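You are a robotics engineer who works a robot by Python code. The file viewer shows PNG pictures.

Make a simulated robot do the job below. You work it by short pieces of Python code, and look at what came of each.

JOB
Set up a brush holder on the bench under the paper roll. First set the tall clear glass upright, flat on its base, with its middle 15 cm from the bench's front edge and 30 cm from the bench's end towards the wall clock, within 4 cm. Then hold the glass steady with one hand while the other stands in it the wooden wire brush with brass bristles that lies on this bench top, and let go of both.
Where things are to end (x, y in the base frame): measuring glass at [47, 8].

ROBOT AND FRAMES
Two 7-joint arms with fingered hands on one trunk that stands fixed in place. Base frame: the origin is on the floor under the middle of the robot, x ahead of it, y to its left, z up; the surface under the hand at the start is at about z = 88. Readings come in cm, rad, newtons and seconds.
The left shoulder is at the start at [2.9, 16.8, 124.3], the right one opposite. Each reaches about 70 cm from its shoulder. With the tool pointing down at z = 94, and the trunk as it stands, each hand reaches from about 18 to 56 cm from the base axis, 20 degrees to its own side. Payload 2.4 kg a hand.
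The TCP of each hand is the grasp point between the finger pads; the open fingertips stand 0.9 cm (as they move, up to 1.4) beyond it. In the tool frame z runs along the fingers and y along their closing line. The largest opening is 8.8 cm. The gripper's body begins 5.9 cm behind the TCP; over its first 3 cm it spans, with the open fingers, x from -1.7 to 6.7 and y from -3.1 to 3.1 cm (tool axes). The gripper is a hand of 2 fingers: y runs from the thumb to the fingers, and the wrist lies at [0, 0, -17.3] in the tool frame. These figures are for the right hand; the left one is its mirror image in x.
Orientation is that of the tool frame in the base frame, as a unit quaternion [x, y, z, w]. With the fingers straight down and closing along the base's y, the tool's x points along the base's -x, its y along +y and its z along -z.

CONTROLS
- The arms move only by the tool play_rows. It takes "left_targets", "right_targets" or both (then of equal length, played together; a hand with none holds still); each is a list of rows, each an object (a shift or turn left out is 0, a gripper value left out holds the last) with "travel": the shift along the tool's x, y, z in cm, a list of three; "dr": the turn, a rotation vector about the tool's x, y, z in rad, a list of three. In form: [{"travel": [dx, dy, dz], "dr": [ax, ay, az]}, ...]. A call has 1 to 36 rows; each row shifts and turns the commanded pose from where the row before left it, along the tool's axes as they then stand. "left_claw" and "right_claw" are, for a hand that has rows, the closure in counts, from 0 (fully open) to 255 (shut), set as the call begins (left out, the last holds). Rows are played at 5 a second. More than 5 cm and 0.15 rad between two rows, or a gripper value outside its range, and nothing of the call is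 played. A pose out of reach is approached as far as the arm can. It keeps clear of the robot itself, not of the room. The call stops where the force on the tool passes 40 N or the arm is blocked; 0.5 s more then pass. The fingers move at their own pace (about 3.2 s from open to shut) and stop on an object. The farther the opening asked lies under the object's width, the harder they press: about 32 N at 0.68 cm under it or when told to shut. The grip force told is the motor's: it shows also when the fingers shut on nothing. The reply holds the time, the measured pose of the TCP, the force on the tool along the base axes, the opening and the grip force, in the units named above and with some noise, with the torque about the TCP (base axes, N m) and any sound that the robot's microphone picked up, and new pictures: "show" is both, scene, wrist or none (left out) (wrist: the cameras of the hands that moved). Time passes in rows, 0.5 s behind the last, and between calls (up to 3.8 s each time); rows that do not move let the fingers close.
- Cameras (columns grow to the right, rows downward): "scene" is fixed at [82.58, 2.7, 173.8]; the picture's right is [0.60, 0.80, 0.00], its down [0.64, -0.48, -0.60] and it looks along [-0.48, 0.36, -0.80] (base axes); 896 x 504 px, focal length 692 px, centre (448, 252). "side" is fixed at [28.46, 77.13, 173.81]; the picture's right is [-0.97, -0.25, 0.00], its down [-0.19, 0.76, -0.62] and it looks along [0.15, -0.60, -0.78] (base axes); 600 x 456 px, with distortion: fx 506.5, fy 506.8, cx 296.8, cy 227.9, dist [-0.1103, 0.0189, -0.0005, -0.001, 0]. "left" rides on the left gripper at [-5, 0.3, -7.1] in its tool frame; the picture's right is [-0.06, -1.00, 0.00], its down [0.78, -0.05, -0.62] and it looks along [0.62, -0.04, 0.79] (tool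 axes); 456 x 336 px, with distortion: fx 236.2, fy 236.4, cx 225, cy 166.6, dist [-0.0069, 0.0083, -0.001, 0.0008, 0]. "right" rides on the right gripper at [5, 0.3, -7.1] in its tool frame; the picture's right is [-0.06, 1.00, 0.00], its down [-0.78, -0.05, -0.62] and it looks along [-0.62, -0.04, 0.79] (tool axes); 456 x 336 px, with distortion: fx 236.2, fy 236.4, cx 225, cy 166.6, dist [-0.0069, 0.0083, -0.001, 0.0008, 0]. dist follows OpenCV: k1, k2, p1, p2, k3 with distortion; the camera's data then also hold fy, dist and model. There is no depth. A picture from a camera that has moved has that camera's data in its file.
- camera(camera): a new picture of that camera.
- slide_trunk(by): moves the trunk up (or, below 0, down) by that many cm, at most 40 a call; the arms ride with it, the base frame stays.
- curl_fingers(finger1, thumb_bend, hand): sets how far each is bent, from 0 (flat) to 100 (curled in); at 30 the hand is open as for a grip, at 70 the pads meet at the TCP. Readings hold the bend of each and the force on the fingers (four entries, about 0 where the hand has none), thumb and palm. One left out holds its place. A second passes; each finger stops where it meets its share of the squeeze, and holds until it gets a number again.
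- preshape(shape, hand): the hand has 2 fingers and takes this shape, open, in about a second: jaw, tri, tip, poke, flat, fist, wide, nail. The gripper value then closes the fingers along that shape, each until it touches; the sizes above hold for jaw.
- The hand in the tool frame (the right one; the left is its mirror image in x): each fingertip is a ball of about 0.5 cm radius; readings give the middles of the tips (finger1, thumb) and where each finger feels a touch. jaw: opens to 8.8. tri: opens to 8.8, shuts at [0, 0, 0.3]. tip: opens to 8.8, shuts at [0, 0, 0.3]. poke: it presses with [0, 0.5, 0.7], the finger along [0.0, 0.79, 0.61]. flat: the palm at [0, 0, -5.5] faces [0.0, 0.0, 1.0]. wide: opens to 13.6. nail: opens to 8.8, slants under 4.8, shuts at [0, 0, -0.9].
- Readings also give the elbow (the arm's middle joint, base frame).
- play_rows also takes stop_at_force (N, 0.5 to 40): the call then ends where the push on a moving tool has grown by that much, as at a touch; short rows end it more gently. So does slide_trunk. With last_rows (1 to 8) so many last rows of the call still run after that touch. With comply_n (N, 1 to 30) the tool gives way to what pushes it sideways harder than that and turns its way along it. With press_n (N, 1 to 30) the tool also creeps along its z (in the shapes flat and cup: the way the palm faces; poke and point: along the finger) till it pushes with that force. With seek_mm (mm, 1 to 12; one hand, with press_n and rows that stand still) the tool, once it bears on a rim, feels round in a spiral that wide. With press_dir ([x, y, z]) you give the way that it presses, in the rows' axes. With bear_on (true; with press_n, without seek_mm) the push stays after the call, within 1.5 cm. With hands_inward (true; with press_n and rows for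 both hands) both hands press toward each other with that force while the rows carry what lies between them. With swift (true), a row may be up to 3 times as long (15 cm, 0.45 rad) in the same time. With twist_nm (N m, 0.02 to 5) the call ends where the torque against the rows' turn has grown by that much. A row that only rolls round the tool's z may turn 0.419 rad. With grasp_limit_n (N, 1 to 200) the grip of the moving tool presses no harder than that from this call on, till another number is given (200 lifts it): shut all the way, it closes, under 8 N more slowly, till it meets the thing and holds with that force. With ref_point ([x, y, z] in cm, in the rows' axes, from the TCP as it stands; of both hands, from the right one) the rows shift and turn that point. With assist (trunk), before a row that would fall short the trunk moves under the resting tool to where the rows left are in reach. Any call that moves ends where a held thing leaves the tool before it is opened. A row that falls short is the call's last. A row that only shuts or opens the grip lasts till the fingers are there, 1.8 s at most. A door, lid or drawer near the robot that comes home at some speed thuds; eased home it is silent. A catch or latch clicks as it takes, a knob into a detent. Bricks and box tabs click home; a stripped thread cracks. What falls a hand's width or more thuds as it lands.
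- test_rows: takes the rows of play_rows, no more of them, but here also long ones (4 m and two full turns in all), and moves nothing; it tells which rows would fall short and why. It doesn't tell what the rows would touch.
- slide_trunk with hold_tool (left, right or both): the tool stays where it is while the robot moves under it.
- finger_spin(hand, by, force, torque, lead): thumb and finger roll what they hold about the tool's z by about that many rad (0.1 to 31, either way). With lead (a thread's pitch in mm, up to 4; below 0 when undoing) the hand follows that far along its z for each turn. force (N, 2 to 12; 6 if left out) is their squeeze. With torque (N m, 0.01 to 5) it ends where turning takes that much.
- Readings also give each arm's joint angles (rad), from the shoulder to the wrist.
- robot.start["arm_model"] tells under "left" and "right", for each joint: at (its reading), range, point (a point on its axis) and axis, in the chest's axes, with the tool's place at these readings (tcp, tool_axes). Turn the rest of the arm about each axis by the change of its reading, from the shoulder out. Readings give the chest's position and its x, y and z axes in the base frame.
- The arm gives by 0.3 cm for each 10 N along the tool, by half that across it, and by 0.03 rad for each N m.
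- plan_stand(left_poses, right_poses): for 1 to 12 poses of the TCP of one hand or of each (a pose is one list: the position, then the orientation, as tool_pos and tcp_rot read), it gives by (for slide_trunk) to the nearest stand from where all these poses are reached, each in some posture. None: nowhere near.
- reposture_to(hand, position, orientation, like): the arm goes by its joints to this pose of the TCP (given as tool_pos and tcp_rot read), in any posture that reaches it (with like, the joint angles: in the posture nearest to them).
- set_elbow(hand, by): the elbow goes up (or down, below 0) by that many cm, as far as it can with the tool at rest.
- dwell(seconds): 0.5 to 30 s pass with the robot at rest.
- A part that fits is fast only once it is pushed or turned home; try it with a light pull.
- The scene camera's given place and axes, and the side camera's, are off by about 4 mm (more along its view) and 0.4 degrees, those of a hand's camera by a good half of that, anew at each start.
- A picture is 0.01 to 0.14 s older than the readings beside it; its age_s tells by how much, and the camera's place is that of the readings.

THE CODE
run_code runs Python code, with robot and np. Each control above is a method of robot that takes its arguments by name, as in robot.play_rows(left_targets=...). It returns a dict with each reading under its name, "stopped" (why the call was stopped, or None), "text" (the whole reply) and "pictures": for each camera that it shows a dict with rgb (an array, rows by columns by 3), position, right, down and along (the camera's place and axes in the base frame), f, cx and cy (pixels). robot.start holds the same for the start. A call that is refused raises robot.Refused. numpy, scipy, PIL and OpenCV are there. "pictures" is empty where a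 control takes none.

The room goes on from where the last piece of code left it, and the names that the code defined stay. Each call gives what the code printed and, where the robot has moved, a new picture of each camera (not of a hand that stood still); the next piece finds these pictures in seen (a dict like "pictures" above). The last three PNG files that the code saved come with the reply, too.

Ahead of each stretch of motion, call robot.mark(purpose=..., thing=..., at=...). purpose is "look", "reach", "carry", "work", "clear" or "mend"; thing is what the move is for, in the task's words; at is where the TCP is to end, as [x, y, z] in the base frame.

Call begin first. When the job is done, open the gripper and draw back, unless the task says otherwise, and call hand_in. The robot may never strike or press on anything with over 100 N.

Request:
begin()

```text
The code runs in /workdir/runs/start0.
time_s: 0.0
left_tool_pos: [31.03, 39.16, 117.31]
left_tcp_rot: [-0.001, 1.0, 0.0, -0.001]
left_ft_force: [0.8, -0.6, -0.2]
left_ft_torque: [0.02, -0.02, 0.0]
left_opening: 8.78
left_grasp_force: 0.0
left_shape: jaw
left_bend: [30.0, 30.0]
left_finger forces: [0.1, 0.0, 0.1, 0.0, 0.0, 0.1]
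left_fingertips: [[-0.02, 4.86, 0.29], [0.05, -4.94, 0.29]]
left_joint angles: [1.178, 1.449, -0.705, 1.782, -1.529, 2.007, -1.251]
left_elbow: [8.57, 43.26, 123.86]
right_tool_pos: [35.65, 3.27, 110.17]
right_tcp_rot: [-0.001, 1.0, -0.002, 0.0]
right_ft_force: [0.0, -0.7, 0.5]
right_ft_torque: [-0.01, -0.01, -0.01]
right_opening: 8.81
right_grasp_force: 0.0
right_shape: jaw
right_bend: [30.0, 30.0]
right_finger forces: [0.0, 0.0, 0.0, 0.1, 0.0, 0.0]
right_fingertips: [[0.0, 4.92, 0.35], [0.05, -4.93, 0.36]]
right_joint angles: [1.312, 0.176, -1.1, 1.723, 1.318, -2.012, -0.154]
right_elbow: [29.44, -18.96, 117.58]
trunk travel left (down, up): [-47.2, 37.8]
chest position: [1.33, 0.13, 124.31]
chest axes: [[0.9992, 0.0003, -0.0408], [-0.0004, 1.0, -0.0017], [0.0408, 0.0017, 0.9992]]
at 0 s; pictures: scene, right, left, side
```

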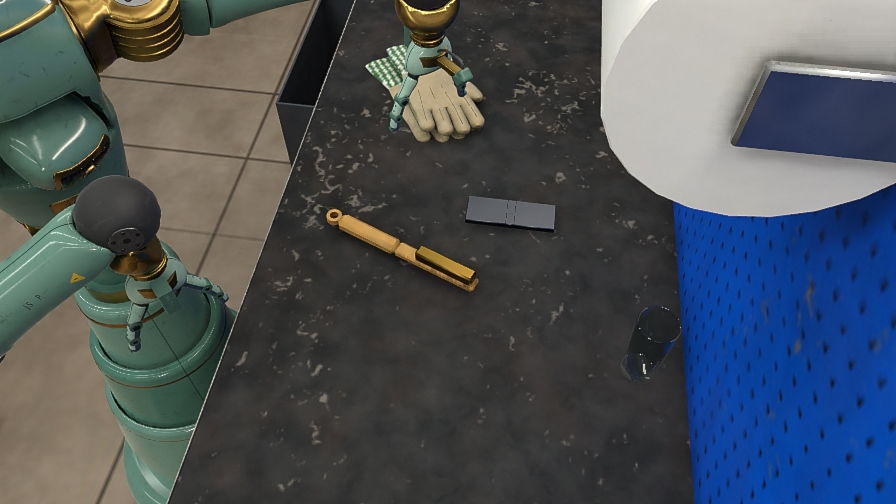

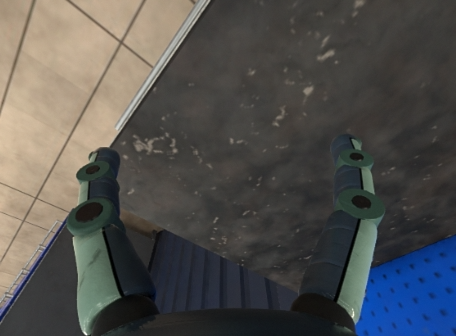

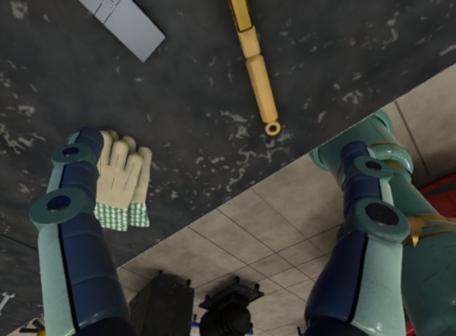

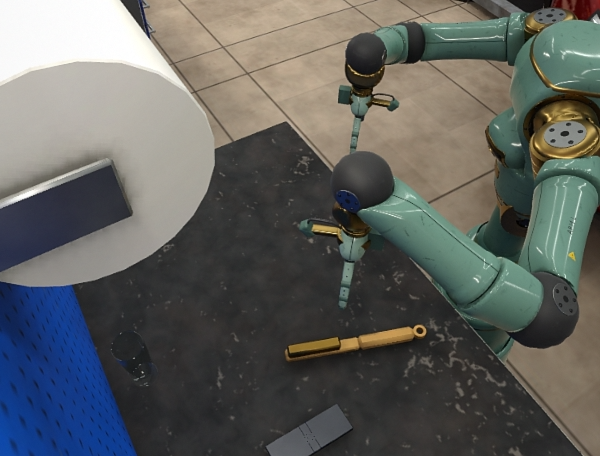

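```python
import numpy as np, cv2
from PIL import Image
from scipy.spatial.transform import Rotation as R
S=robot.start
print(S.keys())
for k,v in S['pictures'].items():
    print(k,{a:(b if a!='rgb' else b.shape) for a,b in v.items()})
print(S['arm_model'])
def crop(pic,box,scale,name,gain=1.0):
    im=pic['rgb'] if isinstance(pic,dict) else pic
    x0,y0,x1,y1=box
    c=np.asarray(im)[y0:y1,x0:x1].astype(float)*gain
    c=np.clip(c,0,255).astype(np.uint8)
    c=cv2.resize(c,None,fx=scale,fy=scale,interpolation=cv2.INTER_CUBIC)
    Image.fromarray(c).save(name)
P=S['pictures']
crop(P['scene'],(600,290,700,395),8,'a.png',2.2)
crop(P['side'],(90,315,180,405),9,'b.png',2.2)
crop(P['scene'],(310,190,500,305),5,'c.png',1.2)
```

```text
dict_keys(['stopped', 'text', 'time_s', 'left_tool_pos', 'left_tcp_rot', 'left_ft_force', 'left_ft_torque', 'left_opening', 'left_grasp_force', 'left_shape', 'left_bend', 'left_finger forces', 'left_fingertips', 'left_joint angles', 'left_elbow', 'right_tool_pos', 'right_tcp_rot', 'right_ft_force', 'right_ft_torque', 'right_opening', 'right_grasp_force', 'right_shape', 'right_bend', 'right_finger forces', 'right_fingertips', 'right_joint angles', 'right_elbow', 'trunk travel left (down, up)', 'chest position', 'chest axes', 'pictures', 'arm_model'])
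scene {'position': array([ 82.58,   2.7 , 173.8 ]), 'right': array([0.5989, 0.8008, 0.    ]), 'down': array([ 0.6426, -0.4806, -0.5967]), 'along': array([-0.4778,  0.3574, -0.8025]), 'f': 692.4, 'cx': 448.0, 'cy': 252.0, 'age_s': 0.052, 'rgb': (504, 896, 3)}
right {'position': array([ 30.45,   3.6 , 117.35]), 'right': array([ 5.950e-02,  9.983e-01, -6.000e-04]), 'down': array([ 0.7849, -0.0464,  0.6179]), 'along': array([ 0.6167, -0.0373, -0.7863]), 'f': 236.2, 'cx': 225.0, 'cy': 166.6, 'fy': 236.4, 'dist': array([-0.0069,  0.0083, -0.001 ,  0.0008,  0.    ]), 'model': 'radial', 'age_s': 0.034, 'rgb': (336, 456, 3)}
left {'position': array([ 35.88,  39.39, 124.48]), 'right': array([ 0.0631, -0.998 ,  0.0013]), 'down': array([-0.7834, -0.0488,  0.6196]), 'along': array([-0.6183, -0.0401, -0.785 ]), 'f': 236.2, 'cx': 225.0, 'cy': 166.6, 'fy': 236.4, 'dist': array([-0.0069,  0.0083, -0.001 ,  0.0008,  0.    ]), 'model': 'radial', 'age_s': 0.024, 'rgb': (336, 456, 3)}
side {'position': array([ 28.46,  77.13, 173.81]), 'right': array([-0.969 , -0.2471,  0.    ]), 'down': array([-0.1935,  0.759 , -0.6217]), 'along': array([ 0.1536, -0.6024, -0.7833]), 'f': 506.5, 'cx': 296.8, 'cy': 227.9, 'fy': 506.8, 'dist': array([-0.1103,  0.0189, -0.0005, -0.001 ,  0.    ]), 'model': 'radial', 'age_s': 0.05, 'rgb': (456, 600, 3)}
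{'left': {'at': [1.17757, 1.44915, -0.70546, 1.78163, -1.52978, 2.00748, -1.25088], 'range': [[-1.15192, 2.96706], [-0.40143, 2.56563], [-2.56563, 2.56563], [0.03491, 2.51327], [-2.86234, 2.86234], [-2.00713, 2.00713], [-3.00197, 3.00197]], 'point': [[1.62, 10.16, 0.05], [1.62, 16.57, 0.06], [2.53, 24.62, -0.3], [7.08, 43.19, 0.12], [14.62, 43.54, 3.92], [28.9, 38.69, 11.7], [29.14, 38.71, 6.21]], 'axis': [[0.0001, -1.0, -0.0017], [0.3803, -0.0016, 0.9248], [-0.1122, -0.9927, 0.0445], [0.4523, -0.0909, -0.8872], [-0.8417, 0.2853, -0.4584], [0.3131, 0.9496, 0.0161], [-0.0426, -0.0029, 0.9991]], 'slides': [False, False, False, False, False, False, False], 'tcp': [29.64, 38.74, -5.59], 'tool_axes': [[-0.9991, -0.0011, -0.0426], [-0.0012, 1.0, 0.0028], [0.0426, 0.0029, -0.9991]]}, 'right': {'at': [1.31284, 0.1761, -1.09903, 1.72281, 1.31703, -2.01306, -0.15324], 'range': [[-1.15192, 2.96706], [-0.40143, 2.56563], [-2.56563, 2.56563], [0.03491, 2.51327], [-2.86234, 2.86234], [-2.00713, 2.00713], [-3.00197, 3.00197]], 'point': [[1.62, -10.59, 0.01], [1.62, -16.99, 0.0], [9.35, -18.41, -2.02], [28.11, -19.31, -5.62], [31.76, -12.29, -2.65], [33.76, 2.86, 4.73], [34.0, 2.87, -0.76]], 'axis': [[0.0001, -1.0, -0.0017], [-0.2521, 0.0016, -0.9677], [0.9527, -0.1748, -0.2485], [0.1475, -0.4489, 0.8813], [0.1182, 0.8927, 0.4349], [0.9876, -0.1514, 0.0425], [0.0432, 0.0015, -0.9991]], 'slides': [False, False, False, False, False, False, False], 'tcp': [34.51, 2.88, -12.56], 'tool_axes': [[-0.9991, -0.0012, -0.0432], [-0.0012, 1.0, 0.0014], [0.0432, 0.0015, -0.9991]]}}
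at 0 s; pictures: a.png, b.png, c.png
```

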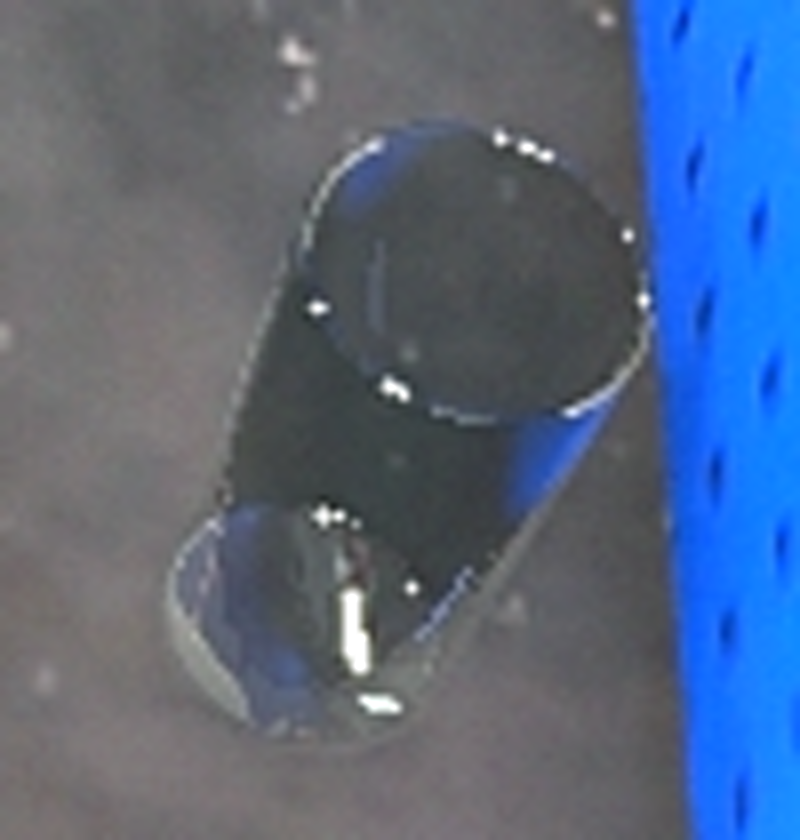

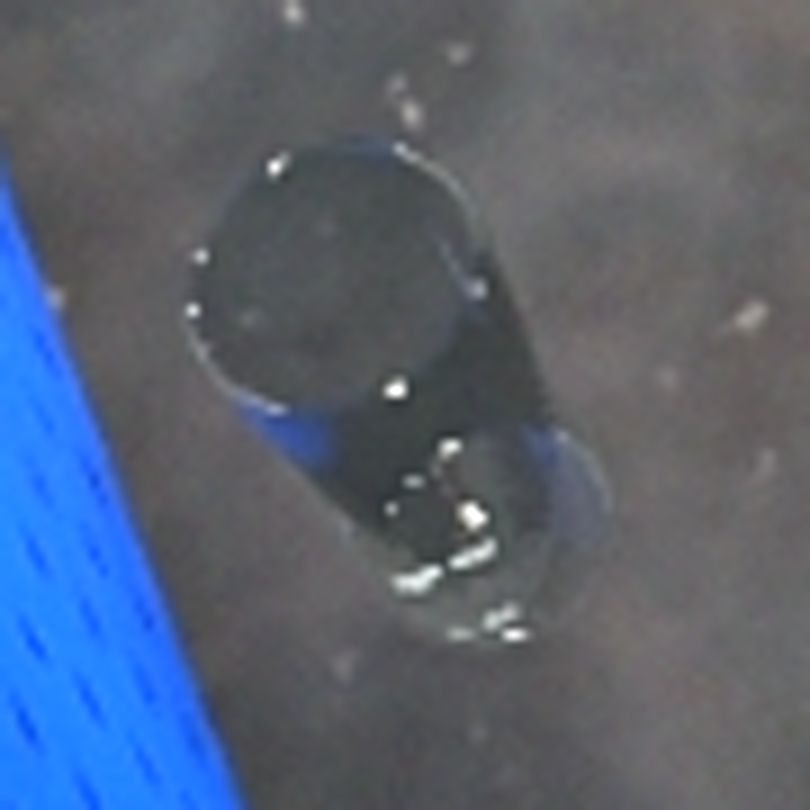

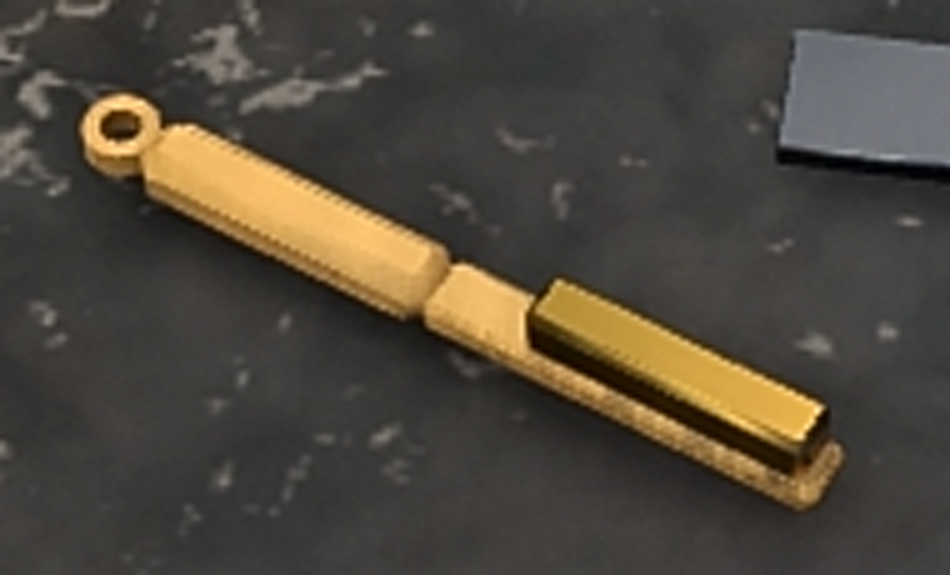

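```python
def ray(c,u,v):
    K=np.array([[c['f'],0,c['cx']],[0,c.get('fy',c['f']),c['cy']],[0,0,1.]])
    d=np.array(c.get('dist',np.zeros(5)),float)
    p=cv2.undistortPoints(np.array([[[u,v]]],float),K,d)[0,0]
    r=p[0]*np.array(c['right'])+p[1]*np.array(c['down'])+np.array(c['along'])
    return np.array(c['position'],float), r/np.linalg.norm(r)
def onz(c,u,v,z):
    o,r=ray(c,u,v); return o+r*(z-o[2])/r[2]
def proj(c,X):
    X=np.atleast_2d(np.array(X,float))-np.array(c['position'])
    Xc=np.stack([X@np.array(c['right']),X@np.array(c['down']),X@np.array(c['along'])],1)
    K=np.array([[c['f'],0,c['cx']],[0,c.get('fy',c['f']),c['cy']],[0,0,1.]])
    d=np.array(c.get('dist',np.zeros(5)),float)
    return cv2.projectPoints(Xc,np.zeros(3),np.zeros(3),K,d)[0][:,0]
def tri(*obs):
    A=np.zeros((3,3));b=np.zeros(3);rs=[]
    for c,u,v in obs:
        o,r=ray(c,u,v);M=np.eye(3)-np.outer(r,r);A+=M;b+=M@o;rs.append((o,M))
    X=np.linalg.solve(A,b)
    return X.round(2),[round(float(np.linalg.norm(M@(X-o))),2) for o,M in rs]
np.set_printoptions(precision=3,suppress=True)
sc,sd=P['scene'],P['side']
def up(box,s,x,y): return (box[0]+(x+.5)/s-.5, box[1]+(y+.5)/s-.5)
print('rim',tri((sc,*up((600,290),8,478,272)),(sd,*up((90,315),9,333,278))))
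print('base',tri((sc,*up((600,290),8,310,628)),(sd,*up((90,315),9,493,535))))
crop(sd,(270,310,440,375),6,'a.png',1.2)
crop(P['left'],(200,0,320,150),6,'b.png',1.2)
crop(sd,(0,0,600,456),2,'c.png',1.5)
```

```text
rim (array([63.19, 50.1 , 99.86]), [0.23, 0.23])
base (array([63.23, 50.06, 88.05]), [0.23, 0.23])
at 0 s; pictures: a.png, b.png, c.png
```

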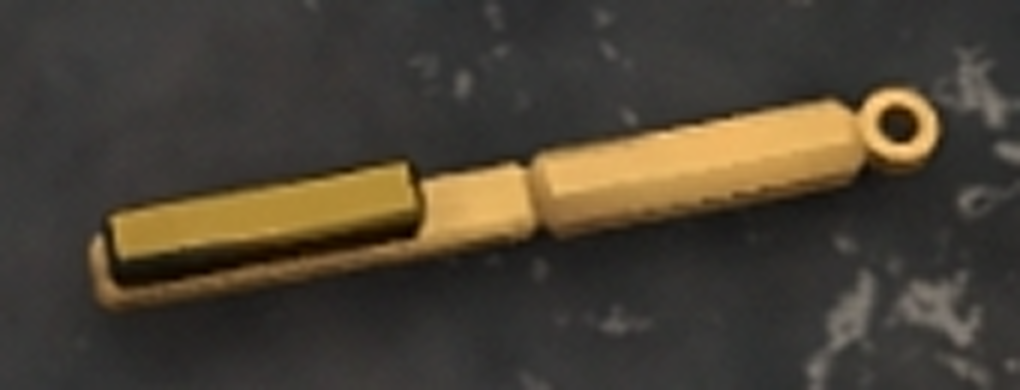

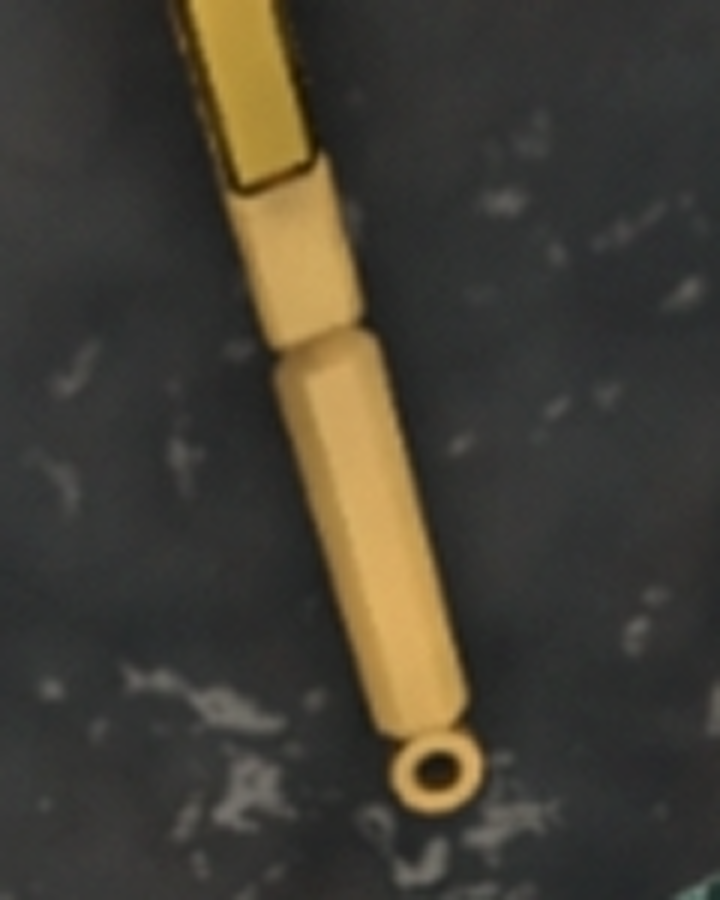

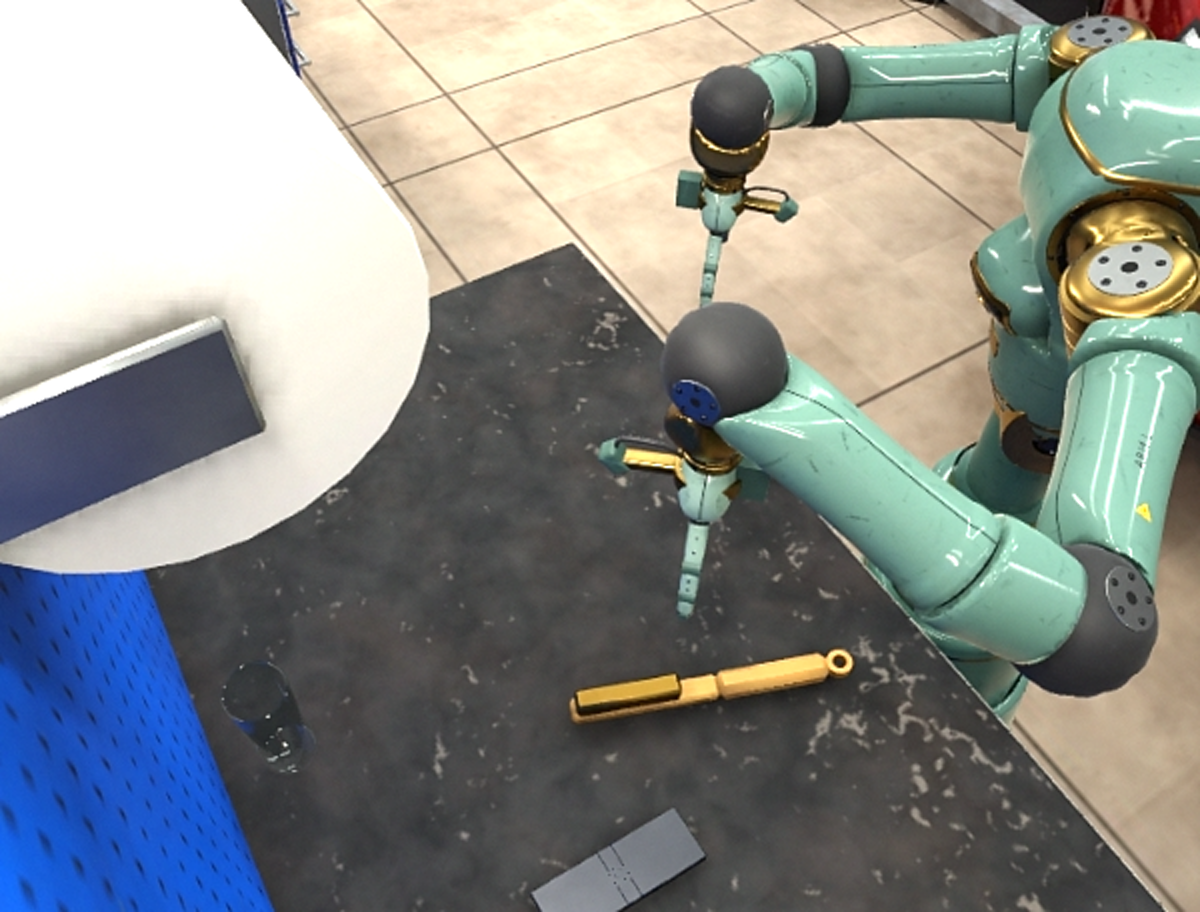

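```python
lf=P['left']
A=lambda x,y:up((310,190),5,x,y); B=lambda x,y:up((270,310),6,x,y); C=lambda x,y:up((200,0),6,x,y)
print('ring top centre',tri((sc,*A(121,122)),(sd,*B(898,124)),(lf,*C(437,771))), tri((sc,*A(121,122)),(sd,*B(898,124))))
print('bristle top corners')
# scene: near side is -y (towards the camera); side: far side is -y
print(tri((sc,*A(530,315)),(sd,*B(408,163)),(lf,*C(312,157))))
print(tri((sc,*A(558,279)),(sd,*B(416,207)),(lf,*C(238,188))))
print(tri((sc,*A(802,446)),(sd,*B(108,214))))
print(tri((sc,*A(829,406)),(sd,*B(114,257))))
print('handle ends top',tri((sc,*A(420,272)),(sd,*B(545,175)),(lf,*C(330,367))),tri((sc,*A(170,152)),(sd,*B(845,122)),(lf,*C(432,725))))
for z in (88,89,89.5): print('tip',z,onz(sc,*A(825,477),z),onz(sd,*B(92,272),z))
# bench edges
print('front edge',[onz(sc,*p,88) for p in [(354,0),(293,166),(237,315),(168,503)]])
print('side: corner',onz(sd,287,121.5,88),'front',onz(sd,583,455,88),onz(sd,333,171,88),'end',onz(sd,215,148,88))
print('back edge',[onz(sc,*p,88) for p in [(673,205),(682,340),(694,503)]],[onz(sd,*p,88) for p in [(73,286),(136,455)]])
# rim radius
for c,box,s,pts in ((sc,(600,290),8,[(380,145),(320,190),(500,137),(548,155),(628,235),(645,298),(630,365),(575,410),(470,417),(395,387),(318,307),(430,122)]),(sd,(90,315),9,[(275,165),(200,257),(192,310),(215,375),(275,408),(395,388),(478,288),(455,185),(402,150)])):
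    X=np.array([onz(c,*up(box,s,*p),99.9) for p in pts])[:,:2]
    sol=np.linalg.lstsq(np.c_[2*X,np.ones(len(X))],(X**2).sum(1),rcond=None)[0]
    print('rim',sol[:2],np.sqrt(sol[2]+sol[0]**2+sol[1]**2))
for c,box,s,pts in ((sc,(600,290),8,[(215,520),(175,570),(168,620),(195,680),(245,730),(320,752),(400,730)]),(sd,(90,315),9,[(565,432),(603,475),(610,530),(575,605),(520,640),(460,640),(400,610)])):
    X=np.array([onz(c,*up(box,s,*p),88.2) for p in pts])[:,:2]
    sol=np.linalg.lstsq(np.c_[2*X,np.ones(len(X))],(X**2).sum(1),rcond=None)[0]
    print('base',sol[:2],np.sqrt(sol[2]+sol[0]**2+sol[1]**2))
```

```text
ring top centre (array([16.92, 30.23, 90.17]), [0.7, 0.31, 0.4]) (array([16.78, 30.2 , 90.35]), [0.5, 0.5])
bristle top corners
(array([31.35, 35.73, 91.46]), [0.61, 0.25, 0.41])
(array([30.79, 37.15, 91.56]), [0.59, 0.25, 0.36])
(array([39.43, 39.37, 91.1 ]), [0.36, 0.36])
(array([38.89, 40.76, 91.32]), [0.34, 0.34])
handle ends top (array([27.19, 34.54, 90.15]), [0.61, 0.26, 0.35]) (array([18.6 , 30.72, 90.31]), [0.39, 0.21, 0.18])
tip 88 [38.782 40.415 88.   ] [40.103 40.174 88.   ]
tip 89 [39.293 39.976 89.   ] [39.968 40.605 89.   ]
tip 89.5 [39.548 39.756 89.5  ] [39.9  40.82 89.5 ]
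front edge [array([-33.658,  64.793,  88.   ]), array([ 1.103, 30.715, 88.   ]), array([22.311,  9.674, 88.   ]), array([41.563, -9.146, 88.   ])]
side: corner [ 56.512 -22.562  88.   ] front [-13.011  46.221  88.   ] [41.205 -7.731 88.   ] end [71.254 -8.4   88.   ]
back edge [array([45.782, 75.917, 88.   ]), array([63.656, 58.083, 88.   ]), array([79.879, 42.087, 88.   ])] [array([85.443, 36.875, 88.   ]), array([59.033, 63.572, 88.   ])]
rim [63.    49.886] 2.6095105345774816
rim [63.346 50.177] 2.599957705166546
base [63.018 49.829] 2.3597749544833913
base [63.336 50.147] 2.3356504074976554
at 0 s; pictures: none, as the robot has not moved
```

```python
from scipy.optimize import least_squares
def Rside(hand,az,pitch,roll=0):
    # fingers point along azimuth az, pitched down by pitch; hand camera on top
    a,p=np.radians(az),np.radians(pitch)
    z=np.array([np.cos(a)*np.cos(p),np.sin(a)*np.cos(p),-np.sin(p)])
    upv=np.array([np.cos(a)*np.sin(p),np.sin(a)*np.sin(p),np.cos(p)])
    x=-upv if hand=='left' else upv
    y=np.cross(z,x)
    return R.from_matrix(np.c_[x,y,z])*R.from_rotvec([0,0,np.radians(roll)])
def pose(p,r): return [float(v) for v in p]+[float(v) for v in r.as_quat()]
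G=np.array([63.2,50.05])
for z in (95,97):
  for pitch in (0,10,20,30):
    for az in (30,40):
        r=robot.plan_stand(left_poses=[pose([*G,z],Rside('left',az,pitch))])
        print(z,pitch,az,r['text'][:200].replace('\n',' | '))
# paper roll
n=np.array([1,1,0])/2**.5; t=np.array([1,-1,0])/2**.5
ps=[(sc,[(601,95),(602,130),(614,158),(637,183),(673,203),(720,214),(770,216),(822,209),(870,195),(610,60),(630,28)]),(sd,[(215,150),(208,190),(190,215),(165,242),(130,264),(90,280),(40,286),(208,115),(190,92),(160,72),(110,62),(50,65)])]
def res(q):
    out=[]
    for (c,pts),tt in zip(ps,q[3:]):
        for p in pts:
            o,r=ray(c,*p); X=o+r*(tt-o@t)/(r@t)
            out.append(np.hypot(X@n-q[0],X[2]-q[1])-q[2])
    return out
s=least_squares(res,[70,140,12,25,-5]); print('roll n,z,r,t0,t1',s.x,np.abs(s.fun).max(),'pegboard n',122/2**.5,'glass t',np.r_[G,0]@t)
```

```text
95 0 30 by: -40.0
95 0 40 by: -40.0
95 10 30 by: -30.0
95 10 40 by: -30.0
95 20 30 by: -30.0
95 20 40 by: -30.0
95 30 30 by: None
95 30 40 by: None
97 0 30 by: -30.0
97 0 40 by: -30.0
97 10 30 by: -30.0
97 10 40 by: -30.0
97 20 30 by: None
97 20 40 by: None
97 30 30 by: None
97 30 40 by: None
roll n,z,r,t0,t1 [ 75.232 146.691  10.475  22.901  -4.742] 0.21989687886241072 pegboard n 86.2670273047588 glass t 9.298454172603103
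at 0 s; pictures: scene, side
```

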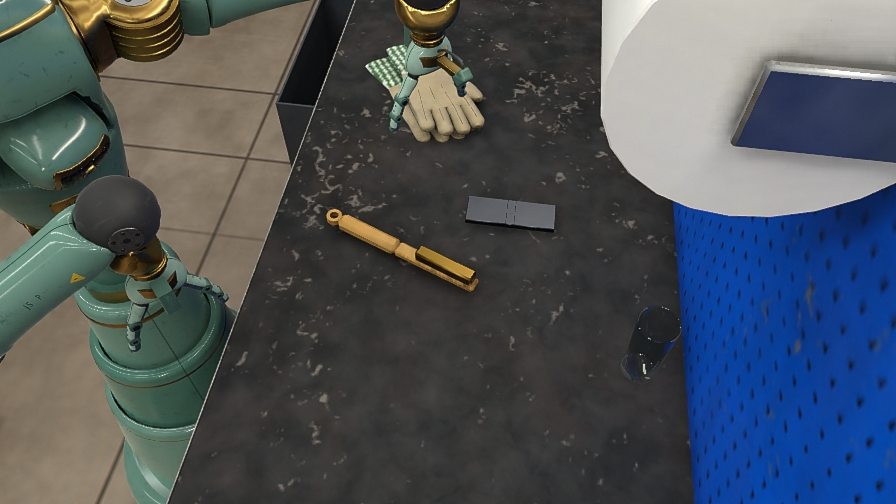

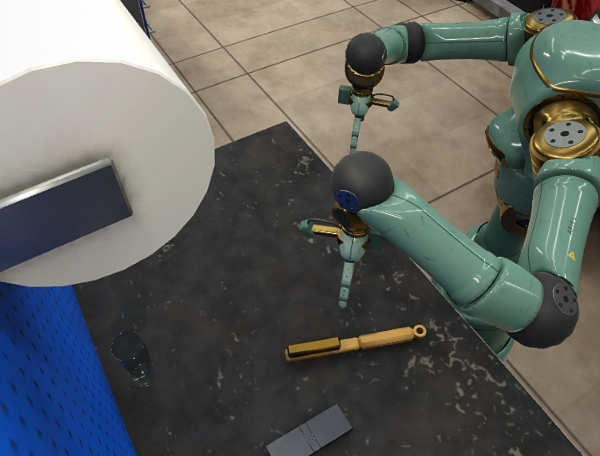

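```python
import time
t0=time.time()
sh=np.array([2.9,16.8]); az=29; u=np.array([np.cos(np.radians(az)),np.sin(np.radians(az))])
for z,pitch in ((97,10),(110,10),(124,0)):
    out=[]
    for d in (60,62,64,65,66,67,68,69,70,71,72,74):
        r=robot.plan_stand(left_poses=[pose([*(sh+u*d),z],Rside('left',az,pitch))])
        out.append((d,r['by']))
    print(z,pitch,out,time.time()-t0)
print(r)
```

```text
97 10 [(60, -20.0), (62, -30.0), (64, -30.0), (65, -30.0), (66, -30.0), (67, -30.0), (68, -30.0), (69, -30.0), (70, -30.0), (71, None), (72, None), (74, None)] 1.071354627609253
110 10 [(60, -10.0), (62, -10.0), (64, -10.0), (65, -10.0), (66, -10.0), (67, -10.0), (68, None), (69, None), (70, None), (71, None), (72, None), (74, None)] 2.122044801712036
124 0 [(60, 0.0), (62, 0.0), (64, 0.0), (65, 0.0), (66, 0.0), (67, 0.0), (68, None), (69, None), (70, None), (71, None), (72, None), (74, None)] 3.3206536769866943
{'stopped': None, 'text': 'by: None', 'by': None, 'pictures': {}}
at 0 s; pictures: scene, side
```

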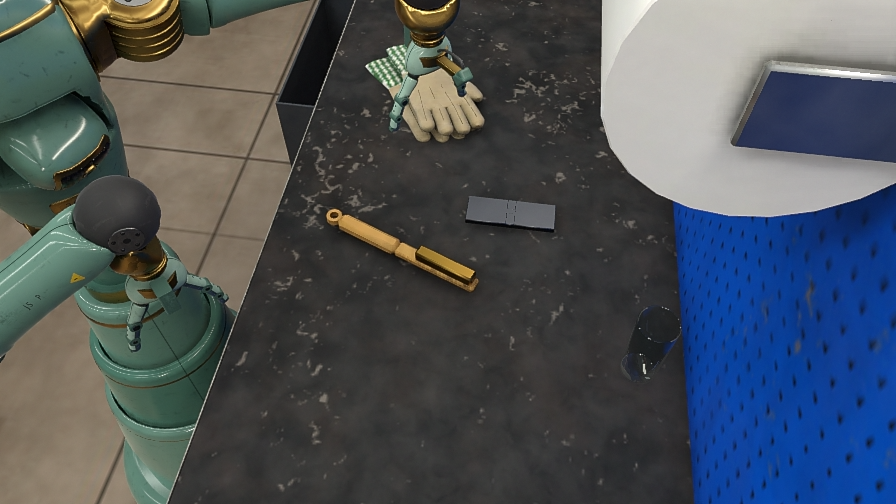

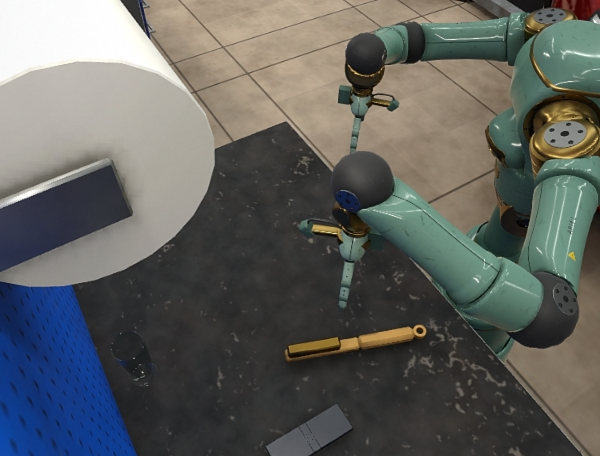

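```python
t0=time.time()
ds=list(range(56,76,1))
print('   ',ds)
for z in (112,108,104,101,98,95,92,88,84,80):
    out=[]
    for d in ds:
        r=robot.plan_stand(left_poses=[pose([*(sh+u*d),z],Rside('left',az,15))])
        out.append('..' if r['by'] is None else '%2d'%(-r['by']))
    print('%3d '%z,', '.join(out))
print(time.time()-t0)
```

```text
[56, 57, 58, 59, 60, 61, 62, 63, 64, 65, 66, 67, 68, 69, 70, 71, 72, 73, 74, 75]
112   0,  0,  0, 10, 10, 10, 10, 10, 10, 10, 10, 10, .., .., .., .., .., .., .., ..
108   0,  0, 10, 10, 10, 10, 20, 20, 20, 20, 20, 20, .., .., .., .., .., .., .., ..
104  10, 10, 10, 10, 20, 20, 20, 20, 20, 20, 20, 20, 20, .., .., .., .., .., .., ..
101  10, 10, 10, 20, 20, 20, 20, 20, 20, 20, 20, 20, 20, .., .., .., .., .., .., ..
 98  10, 10, 10, 20, 20, 20, 30, 30, 30, 30, 30, 30, 30, 30, .., .., .., .., .., ..
 95  10, 10, 20, 20, 20, 30, 30, 30, 30, 30, 30, 30, 30, 30, .., .., .., .., .., ..
 92  20, 20, 20, 20, 20, 30, 30, 30, 30, 30, 30, 30, 30, 30, 30, .., .., .., .., ..
 88  20, 20, 20, 20, 30, 30, 30, 40, 40, 40, 40, 40, 40, 40, 40, 40, .., .., .., ..
 84  20, 20, 20, 30, 30, 30, 30, 40, 40, 40, 40, 40, 40, 40, 40, 40, .., .., .., ..
 80  20, 30, 30, 30, 30, 30, 40, 40, 40, 40, 40, 40, 40, 40, 40, 40, 40, .., .., ..
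20.745995044708252
at 0 s; pictures: scene, side
```

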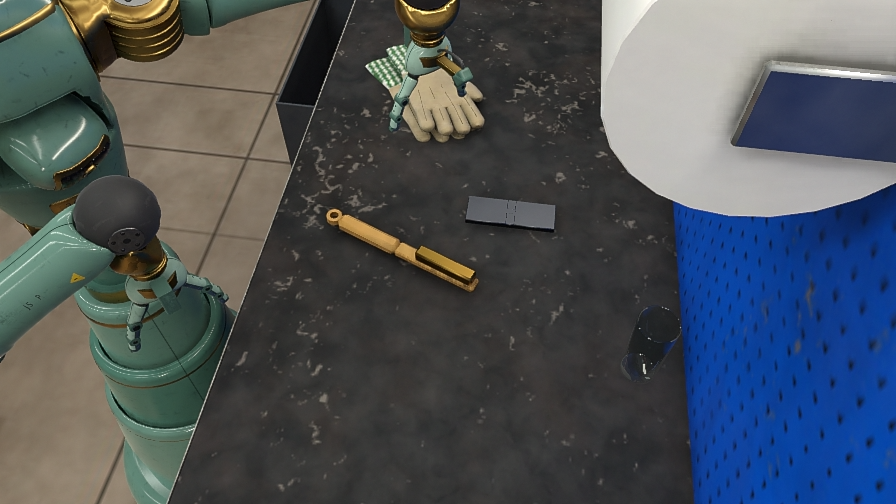

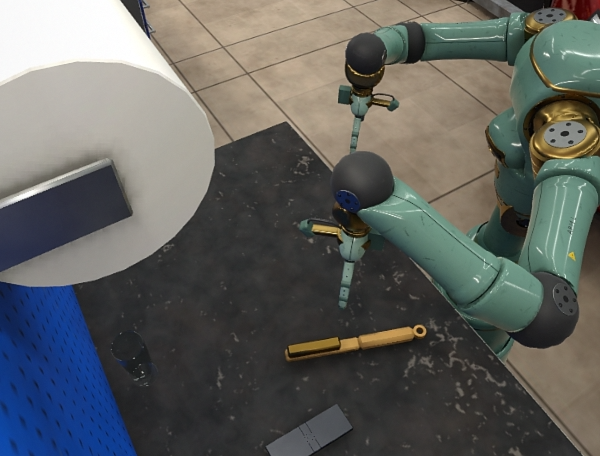

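```python
from scipy.spatial.transform import Slerp
from scipy.interpolate import CubicSpline, PchipInterpolator
last=S
cmd={h:(np.array(S[h+'_tool_pos'],float),R.from_quat(S[h+'_tcp_rot'])) for h in ('left','right')}
def meas(h,r=None):
    r=r or last
    return np.array(r[h+'_tool_pos'],float),R.from_quat(r[h+'_tcp_rot'])
def to_rows(start,poses):
    p,r=start;rows=[]
    for q,s in poses:
        rows.append({'travel':[float(v) for v in r.inv().apply(q-p)],'dr':[float(v) for v in (r.inv()*s).as_rotvec()]})
        p,r=q,s
    return rows
def ease(N,a=0.25):
    tt=(np.arange(N)+.5)/N
    v=np.minimum(1,np.minimum(tt/a,(1-tt)/a))*0.85+0.15
    return np.cumsum(v)/v.sum()
def path(start,wps,N=None,vmax=3.5,wmax=0.12):
    ps=np.array([start[0]]+[np.array(w[0],float) for w in wps]); rs=R.concatenate([start[1]]+[w[1] for w in wps])
    seg=[max(np.linalg.norm(ps[i+1]-ps[i])/vmax,(rs[i].inv()*rs[i+1]).magnitude()/wmax,1e-3) for i in range(len(wps))]
    T=np.r_[0,np.cumsum(seg)]
    if N is None: N=max(2,int(np.ceil(T[-1]*1.27)))
    f=CubicSpline(T,ps,bc_type='natural') if len(ps)>2 else (lambda s: ps[0]+(ps[1]-ps[0])*s/T[-1])
    sl=Slerp(T,rs)
    return [(np.array(f(s)),sl(min(s,T[-1]))) for s in ease(N)*T[-1]]
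def rowmax(rows): return round(max(np.linalg.norm(r['travel']) for r in rows),2),round(max(np.linalg.norm(r['dr']) for r in rows),3),len(rows)
AM=S['arm_model']
def fk(h,q,chest=None,axes=None):
    m=AM[h]; chest=np.array(last['chest position'] if chest is None else chest,float); Ax=np.array(last['chest axes'] if axes is None else axes).T
    Rm=np.eye(3);tv=np.zeros(3);pts=[]
    for i in range(7):
        p=np.array(m['point'][i]);a=np.array(m['axis'][i]);a=a/np.linalg.norm(a)
        pts.append(Rm@p+tv)
        Ri=R.from_rotvec(a*(q[i]-m['at'][i])).as_matrix()
        tv=tv+Rm@(p-Ri@p);Rm=Rm@Ri
    tcp=Rm@np.array(m['tcp'])+tv
    return chest+Ax@tcp,R.from_matrix(Ax@Rm@np.array(m['tool_axes']).T),chest+np.array(pts)@Ax.T
def ik(h,p,r,q0,chest=None,axes=None,w=0.05):
    lo,hi=np.array(AM[h]['range']).T
    q0=np.clip(q0,lo+1e-4,hi-1e-4)
    def f(q):
        a,b,_=fk(h,q,chest,axes); return np.r_[a-p,30*(b*r.inv()).as_rotvec(),w*(q-q0)]
    s=least_squares(f,q0,bounds=(lo,hi)); return s.x,np.linalg.norm(s.fun[:6])
def sim(h,poses,q0=None,chest=None,axes=None,every=3):
    q=np.array(last[h+'_joint angles'] if q0 is None else q0)
    for i,(p,r) in enumerate(poses):
        q,e=ik(h,p,r,q,chest,axes); pts=fk(h,q,chest,axes)[2]
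        if i%every==0 or i==len(poses)-1: print(i,p.round(1),'err %.2f'%e,q.round(2),'elb',pts[3].round(1),'wr',pts[5].round(1))
    return q
u3=np.r_[u,0]
Rg=Rside('left',29,15)
for d in (58,66,67,68,68.5,69):
    ps=path(cmd['left'],[([*(sh+u*58),116.5],Rg)]+([([*(sh+u*d),116.5],Rg)] if d>58 else []))
    rows=to_rows(cmd['left'],ps)
    print(d,rowmax(rows),robot.test_rows(left_targets=rows)['text'])
q=sim('left',ps)
```

```text
58 (np.float64(1.97), np.float64(0.118), 15) every row is in reach
left fingertips at the last pose, as now bent (base frame): [[51.4, 49.2, 116.5], [56.2, 40.5, 116.5]]
66 (np.float64(3.08), np.float64(0.117), 18) every row is in reach
left fingertips at the last pose, as now bent (base frame): [[58.4, 53.1, 116.5], [63.2, 44.4, 116.5]]
67 (np.float64(3.2), np.float64(0.12), 18) every row is in reach
left fingertips at the last pose, as now bent (base frame): [[59.3, 53.6, 116.5], [64.1, 44.9, 116.5]]
68 (np.float64(3.06), np.float64(0.116), 19) every row is in reach
left fingertips at the last pose, as now bent (base frame): [[60.2, 54.0, 116.5], [65.0, 45.3, 116.5]]
68.5 (np.float64(3.11), np.float64(0.117), 19) every row is in reach
left fingertips at the last pose, as now bent (base frame): [[60.6, 54.3, 116.5], [65.4, 45.6, 116.5]]
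69 (np.float64(3.15), np.float64(0.118), 19) every row is in reach
left fingertips at the last pose, as now bent (base frame): [[61.1, 54.5, 116.5], [65.8, 45.8, 116.5]]
0 [ 31.4  39.2 117.3] err 0.00 [ 1.18  1.44 -0.71  1.77 -1.56  1.99 -1.26] elb [  8.6  43.3 124. ] wr [ 31.   39.  134.6]
3 [ 34.1  39.2 117.1] err 0.00 [ 1.15  1.47 -0.71  1.83 -1.65  1.79 -1.19] elb [  7.9  43.4 124.1] wr [ 30.4  38.1 134. ]
6 [ 38.8  39.7 116.9] err 0.00 [ 1.08  1.5  -0.74  1.91 -1.88  1.45 -1.01] elb [  7.3  43.5 124.1] wr [ 30.2  36.6 131.5]
9 [ 44.5  41.1 116.6] err 0.00 [ 1.    1.43 -0.79  1.89 -2.26  1.17 -0.76] elb [  8.7  43.2 122.7] wr [ 32.1  35.7 127.5]
12 [ 51.5  43.9 116.5] err 0.00 [ 0.95  1.23 -0.8   1.65 -2.76  0.94 -0.51] elb [ 12.7  41.5 119.1] wr [ 37.1  36.3 122.4]
15 [ 59.3  48.  116.5] err 0.00 [ 1.71  0.99 -1.91  1.04 -2.76  0.52 -0.08] elb [ 20.   37.8 125.1] wr [ 44.7  39.9 121. ]
18 [ 63.2  50.3 116.5] err 0.11 [ 1.56  0.61 -1.73  0.22 -1.93  0.21 -1.02] elb [ 26.6  30.  122.6] wr [ 48.5  42.1 121. ]
at 0 s; pictures: scene, side
```

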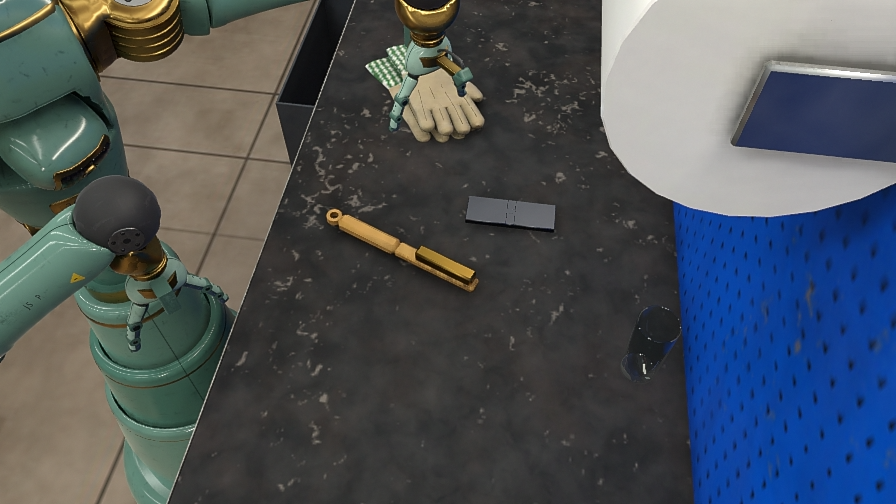

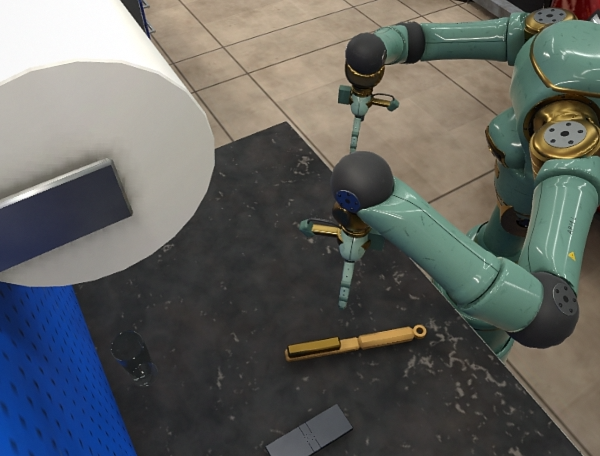

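```python
T=np.array([47.,8.])
def hz(az): return np.array([np.cos(np.radians(az)),np.sin(np.radians(az)),0])
Rg=Rside('left',24,15)
pL=np.r_[G,117.5]-9*hz(24)
Rr=Rside('right',80,12)
pR=np.r_[T,115.5]-12*hz(80)
psR=path(cmd['right'],[(pR,Rr)],wmax=0.135)
psL=path(cmd['left'],[(pL,Rside('left',20,19))],N=len(psR))
rl,rr=to_rows(cmd['left'],psL),to_rows(cmd['right'],psR)
print(rowmax(rl),rowmax(rr),robot.test_rows(left_targets=rl,right_targets=rr)['text'])
q=sim('left',psL);q=sim('right',psR)
```

```text
(np.float64(1.59), np.float64(0.081), 20) (np.float64(0.81), np.float64(0.133), 20) every row is in reach
left fingertips at the last pose, as now bent (base frame): [[53.5, 50.9, 117.5], [56.9, 41.6, 117.5]]
right fingertips at the last pose, as now bent (base frame): [[49.6, -4.4, 115.5], [40.0, -2.8, 115.5]]
0 [ 31.4  39.3 117.3] err 0.00 [ 1.18  1.43 -0.71  1.75 -1.56  2.   -1.27] elb [  8.7  43.2 123.9] wr [ 31.1  39.2 134.6]
3 [ 34.   40.1 117.3] err 0.00 [ 1.17  1.42 -0.7   1.73 -1.64  1.87 -1.28] elb [  9.   43.2 123.8] wr [ 31.4  39.5 134.4]
6 [ 38.4  41.4 117.4] err 0.00 [ 1.14  1.41 -0.7   1.7  -1.77  1.64 -1.26] elb [  9.3  43.1 123.4] wr [ 32.1  40.  133.4]
9 [ 43.   42.8 117.4] err 0.00 [ 1.1   1.38 -0.71  1.67 -1.91  1.38 -1.21] elb [  9.9  42.9 122.8] wr [ 33.3  40.2 131.5]
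12 [ 47.6  44.2 117.4] err 0.00 [ 1.05  1.33 -0.72  1.6  -2.1   1.11 -1.11] elb [ 11.   42.5 121.6] wr [ 35.   40.5 128.8]
15 [ 52.   45.5 117.5] err 0.00 [ 1.    1.23 -0.71  1.49 -2.35  0.87 -0.99] elb [ 13.   41.5 119.8] wr [ 37.5  40.6 125.5]
18 [ 54.6  46.3 117.5] err 0.00 [ 0.99  1.14 -0.7   1.38 -2.52  0.73 -0.9 ] elb [ 14.7  40.5 118.4] wr [ 39.3  40.8 123.4]
19 [ 55.   46.4 117.5] err 0.00 [ 0.99  1.12 -0.69  1.36 -2.55  0.71 -0.89] elb [ 15.   40.3 118.2] wr [ 39.6  40.8 123.1]
0 [ 35.8   3.2 110.2] err 0.00 [ 1.31  0.17 -1.09  1.69  1.32 -2.   -0.16] elb [ 29.2 -19.1 117.6] wr [ 36.    2.9 127.6]
3 [ 36.8   2.4 110.8] err 0.00 [ 1.27  0.22 -0.99  1.64  1.39 -1.96 -0.09] elb [ 28.8 -20.5 116.7] wr [ 38.7  -0.2 127.8]
6 [ 38.5   1.1 111.8] err 0.00 [ 1.19  0.29 -0.83  1.57  1.51 -1.87  0.04] elb [ 27.9 -22.6 115.1] wr [ 42.1  -5.8 127.3]
9 [ 40.3  -0.3 112.8] err 0.00 [ 1.09  0.35 -0.67  1.52  1.61 -1.75  0.2 ] elb [ 26.6 -24.5 113.2] wr [ 44.  -11.4 125.6]
12 [ 42.   -1.6 113.9] err 0.00 [ 0.97  0.4  -0.52  1.53  1.69 -1.59  0.38] elb [ 24.8 -26.  110.9] wr [ 44.3 -16.  123.2]
15 [ 43.8  -2.9 114.8] err 0.00 [ 0.83  0.42 -0.39  1.58  1.72 -1.4   0.58] elb [ 22.7 -26.9 108.5] wr [ 43.2 -19.2 120.6]
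18 [ 44.8  -3.7 115.4] err 0.00 [ 0.75  0.42 -0.32  1.63  1.71 -1.27  0.72] elb [ 21.3 -27.2 107.1] wr [ 42.1 -20.4 119.3]
19 [ 44.9  -3.8 115.5] err 0.00 [ 0.74  0.42 -0.32  1.64  1.71 -1.25  0.74] elb [ 21.1 -27.2 106.9] wr [ 42.  -20.5 119.1]
at 0 s; pictures: scene, side
```

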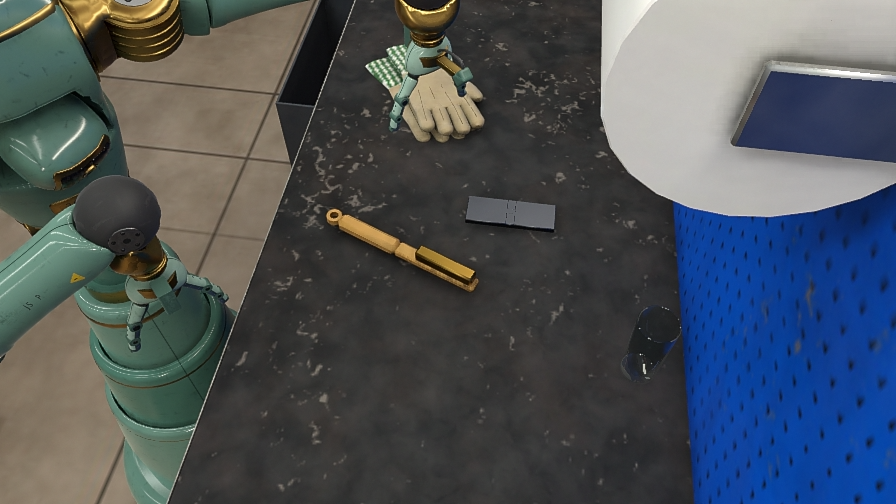

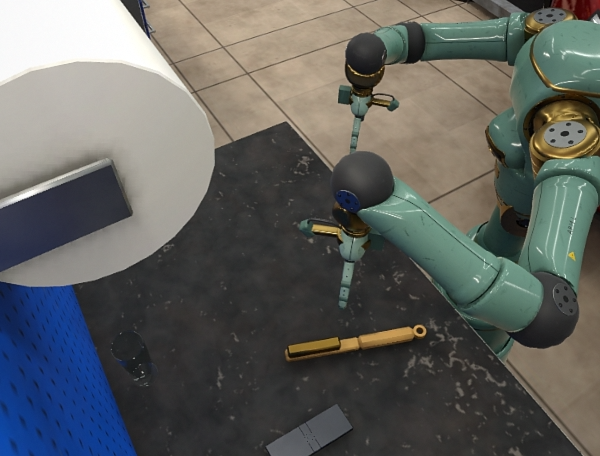

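```python
def rep(r,hands=('left','right')):
    print('t',r['time_s'],'stopped',r['stopped'],'chest',r.get('chest position'),r.get('chest axes')[0] if r.get('chest axes') is not None else None)
    for h in hands:
        p,o=meas(h,r)
        print(h,'pos',p,'cmd',cmd[h][0].round(2),'rot err',(o*cmd[h][1].inv()).as_rotvec().round(3),'F',r[h+'_ft_force'],'Tq',r[h+'_ft_torque'],'open',r[h+'_opening'],'grip',r[h+'_grasp_force'])
        print('   q',r[h+'_joint angles'],'elbow',r[h+'_elbow'],'ff',r[h+'_finger forces'],'tips',r[h+'_fingertips'],{k:v for k,v in r.items() if k.startswith(h) and k not in S})
def play(L=None,Rt=None,**kw):
    global last
    a={}
    if L is not None: a['left_targets']=to_rows(cmd['left'],L)
    if Rt is not None: a['right_targets']=to_rows(cmd['right'],Rt)
    r=robot.play_rows(**a,**kw); last=r
    for h,ps in (('left',L),('right',Rt)):
        if ps is not None: cmd[h]=ps[-1] if r['stopped'] is None else meas(h,r)
    rep(r); return r
robot.mark(purpose='reach',thing='tall clear glass',at=[63.5,50.2,96.5])
r=play(psL,psR)
print(r['text'])
```

```text
t 5.2 stopped None chest [1.29, 0.08, 124.24] [0.9992, 0.0, -0.041]
left pos [ 54.79  46.23 117.5 ] cmd [ 54.98  46.39 117.5 ] rot err [ 0.    -0.006 -0.001] F [0.3, -0.1, -0.3] Tq [0.02, -0.01, 0.01] open 8.78 grip 0.1
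   q [0.963, 1.145, -0.679, 1.41, -2.566, 0.721, -0.855] elbow [14.54, 40.54, 118.31] ff [0.0, 0.0, 0.1, 0.0, 0.0, 0.0] tips [[-0.02, 4.86, 0.29], [0.05, -4.94, 0.29]] {"left joints allow a turn about the tool's z of": [2.443, -4.712]}
right pos [ 44.62  -4.03 115.46] cmd [ 44.92  -3.82 115.5 ] rot err [ 0.004 -0.004  0.002] F [0.9, -0.5, 0.1] Tq [-0.02, 0.03, -0.01] open 8.81 grip 0.1
   q [0.881, 0.689, -0.67, 1.674, 2.018, -0.96, 0.653] elbow [20.9, -32.65, 111.14] ff [0.0, 0.0, 0.0, 0.1, 0.0, 0.0] tips [[0.0, 4.92, 0.35], [0.04, -4.94, 0.31]] {"right joints allow a turn about the tool's z of": [2.793, -3.665]}
time_s: 5.2
left_tool_pos: [54.79, 46.23, 117.5]
left_tcp_rot: [-0.141, 0.8, 0.1, 0.574]
left_ft_force: [0.3, -0.1, -0.3]
left_ft_torque: [0.02, -0.01, 0.01]
left_opening: 8.78
left_grasp_force: 0.1
left_shape: jaw
left_bend: [30.0, 30.0]
left_finger forces: [0.0, 0.0, 0.1, 0.0, 0.0, 0.0]
left_fingertips: [[-0.02, 4.86, 0.29], [0.05, -4.94, 0.29]]
left_joint angles: [0.963, 1.145, -0.679, 1.41, -2.566, 0.721, -0.855]
left_elbow: [14.54, 40.54, 118.31]
right_tool_pos: [44.62, -4.03, 115.46]
right_tcp_rot: [0.593, 0.5, 0.484, -0.405]
right_ft_force: [0.9, -0.5, 0.1]
right_ft_torque: [-0.02, 0.03, -0.01]
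right_opening: 8.81
right_grasp_force: 0.1
right_shape: jaw
right_bend: [30.0, 30.0]
right_finger forces: [0.0, 0.0, 0.0, 0.1, 0.0, 0.0]
right_fingertips: [[0.0, 4.92, 0.35], [0.04, -4.94, 0.31]]
right_joint angles: [0.881, 0.689, -0.67, 1.674, 2.018, -0.96, 0.653]
right_elbow: [20.9, -32.65, 111.14]
left joints allow a turn about the tool's z of: [2.443, -4.712]
right joints allow a turn about the tool's z of: [2.793, -3.665]
trunk travel left (down, up): [-47.2, 37.8]
chest position: [1.29, 0.08, 124.24]
chest axes: [[0.9992, 0.0, -0.041], [0.0, 1.0, -0.0007], [0.041, 0.0007, 0.9992]]
at 5 s; pictures: scene, right, left, side
```

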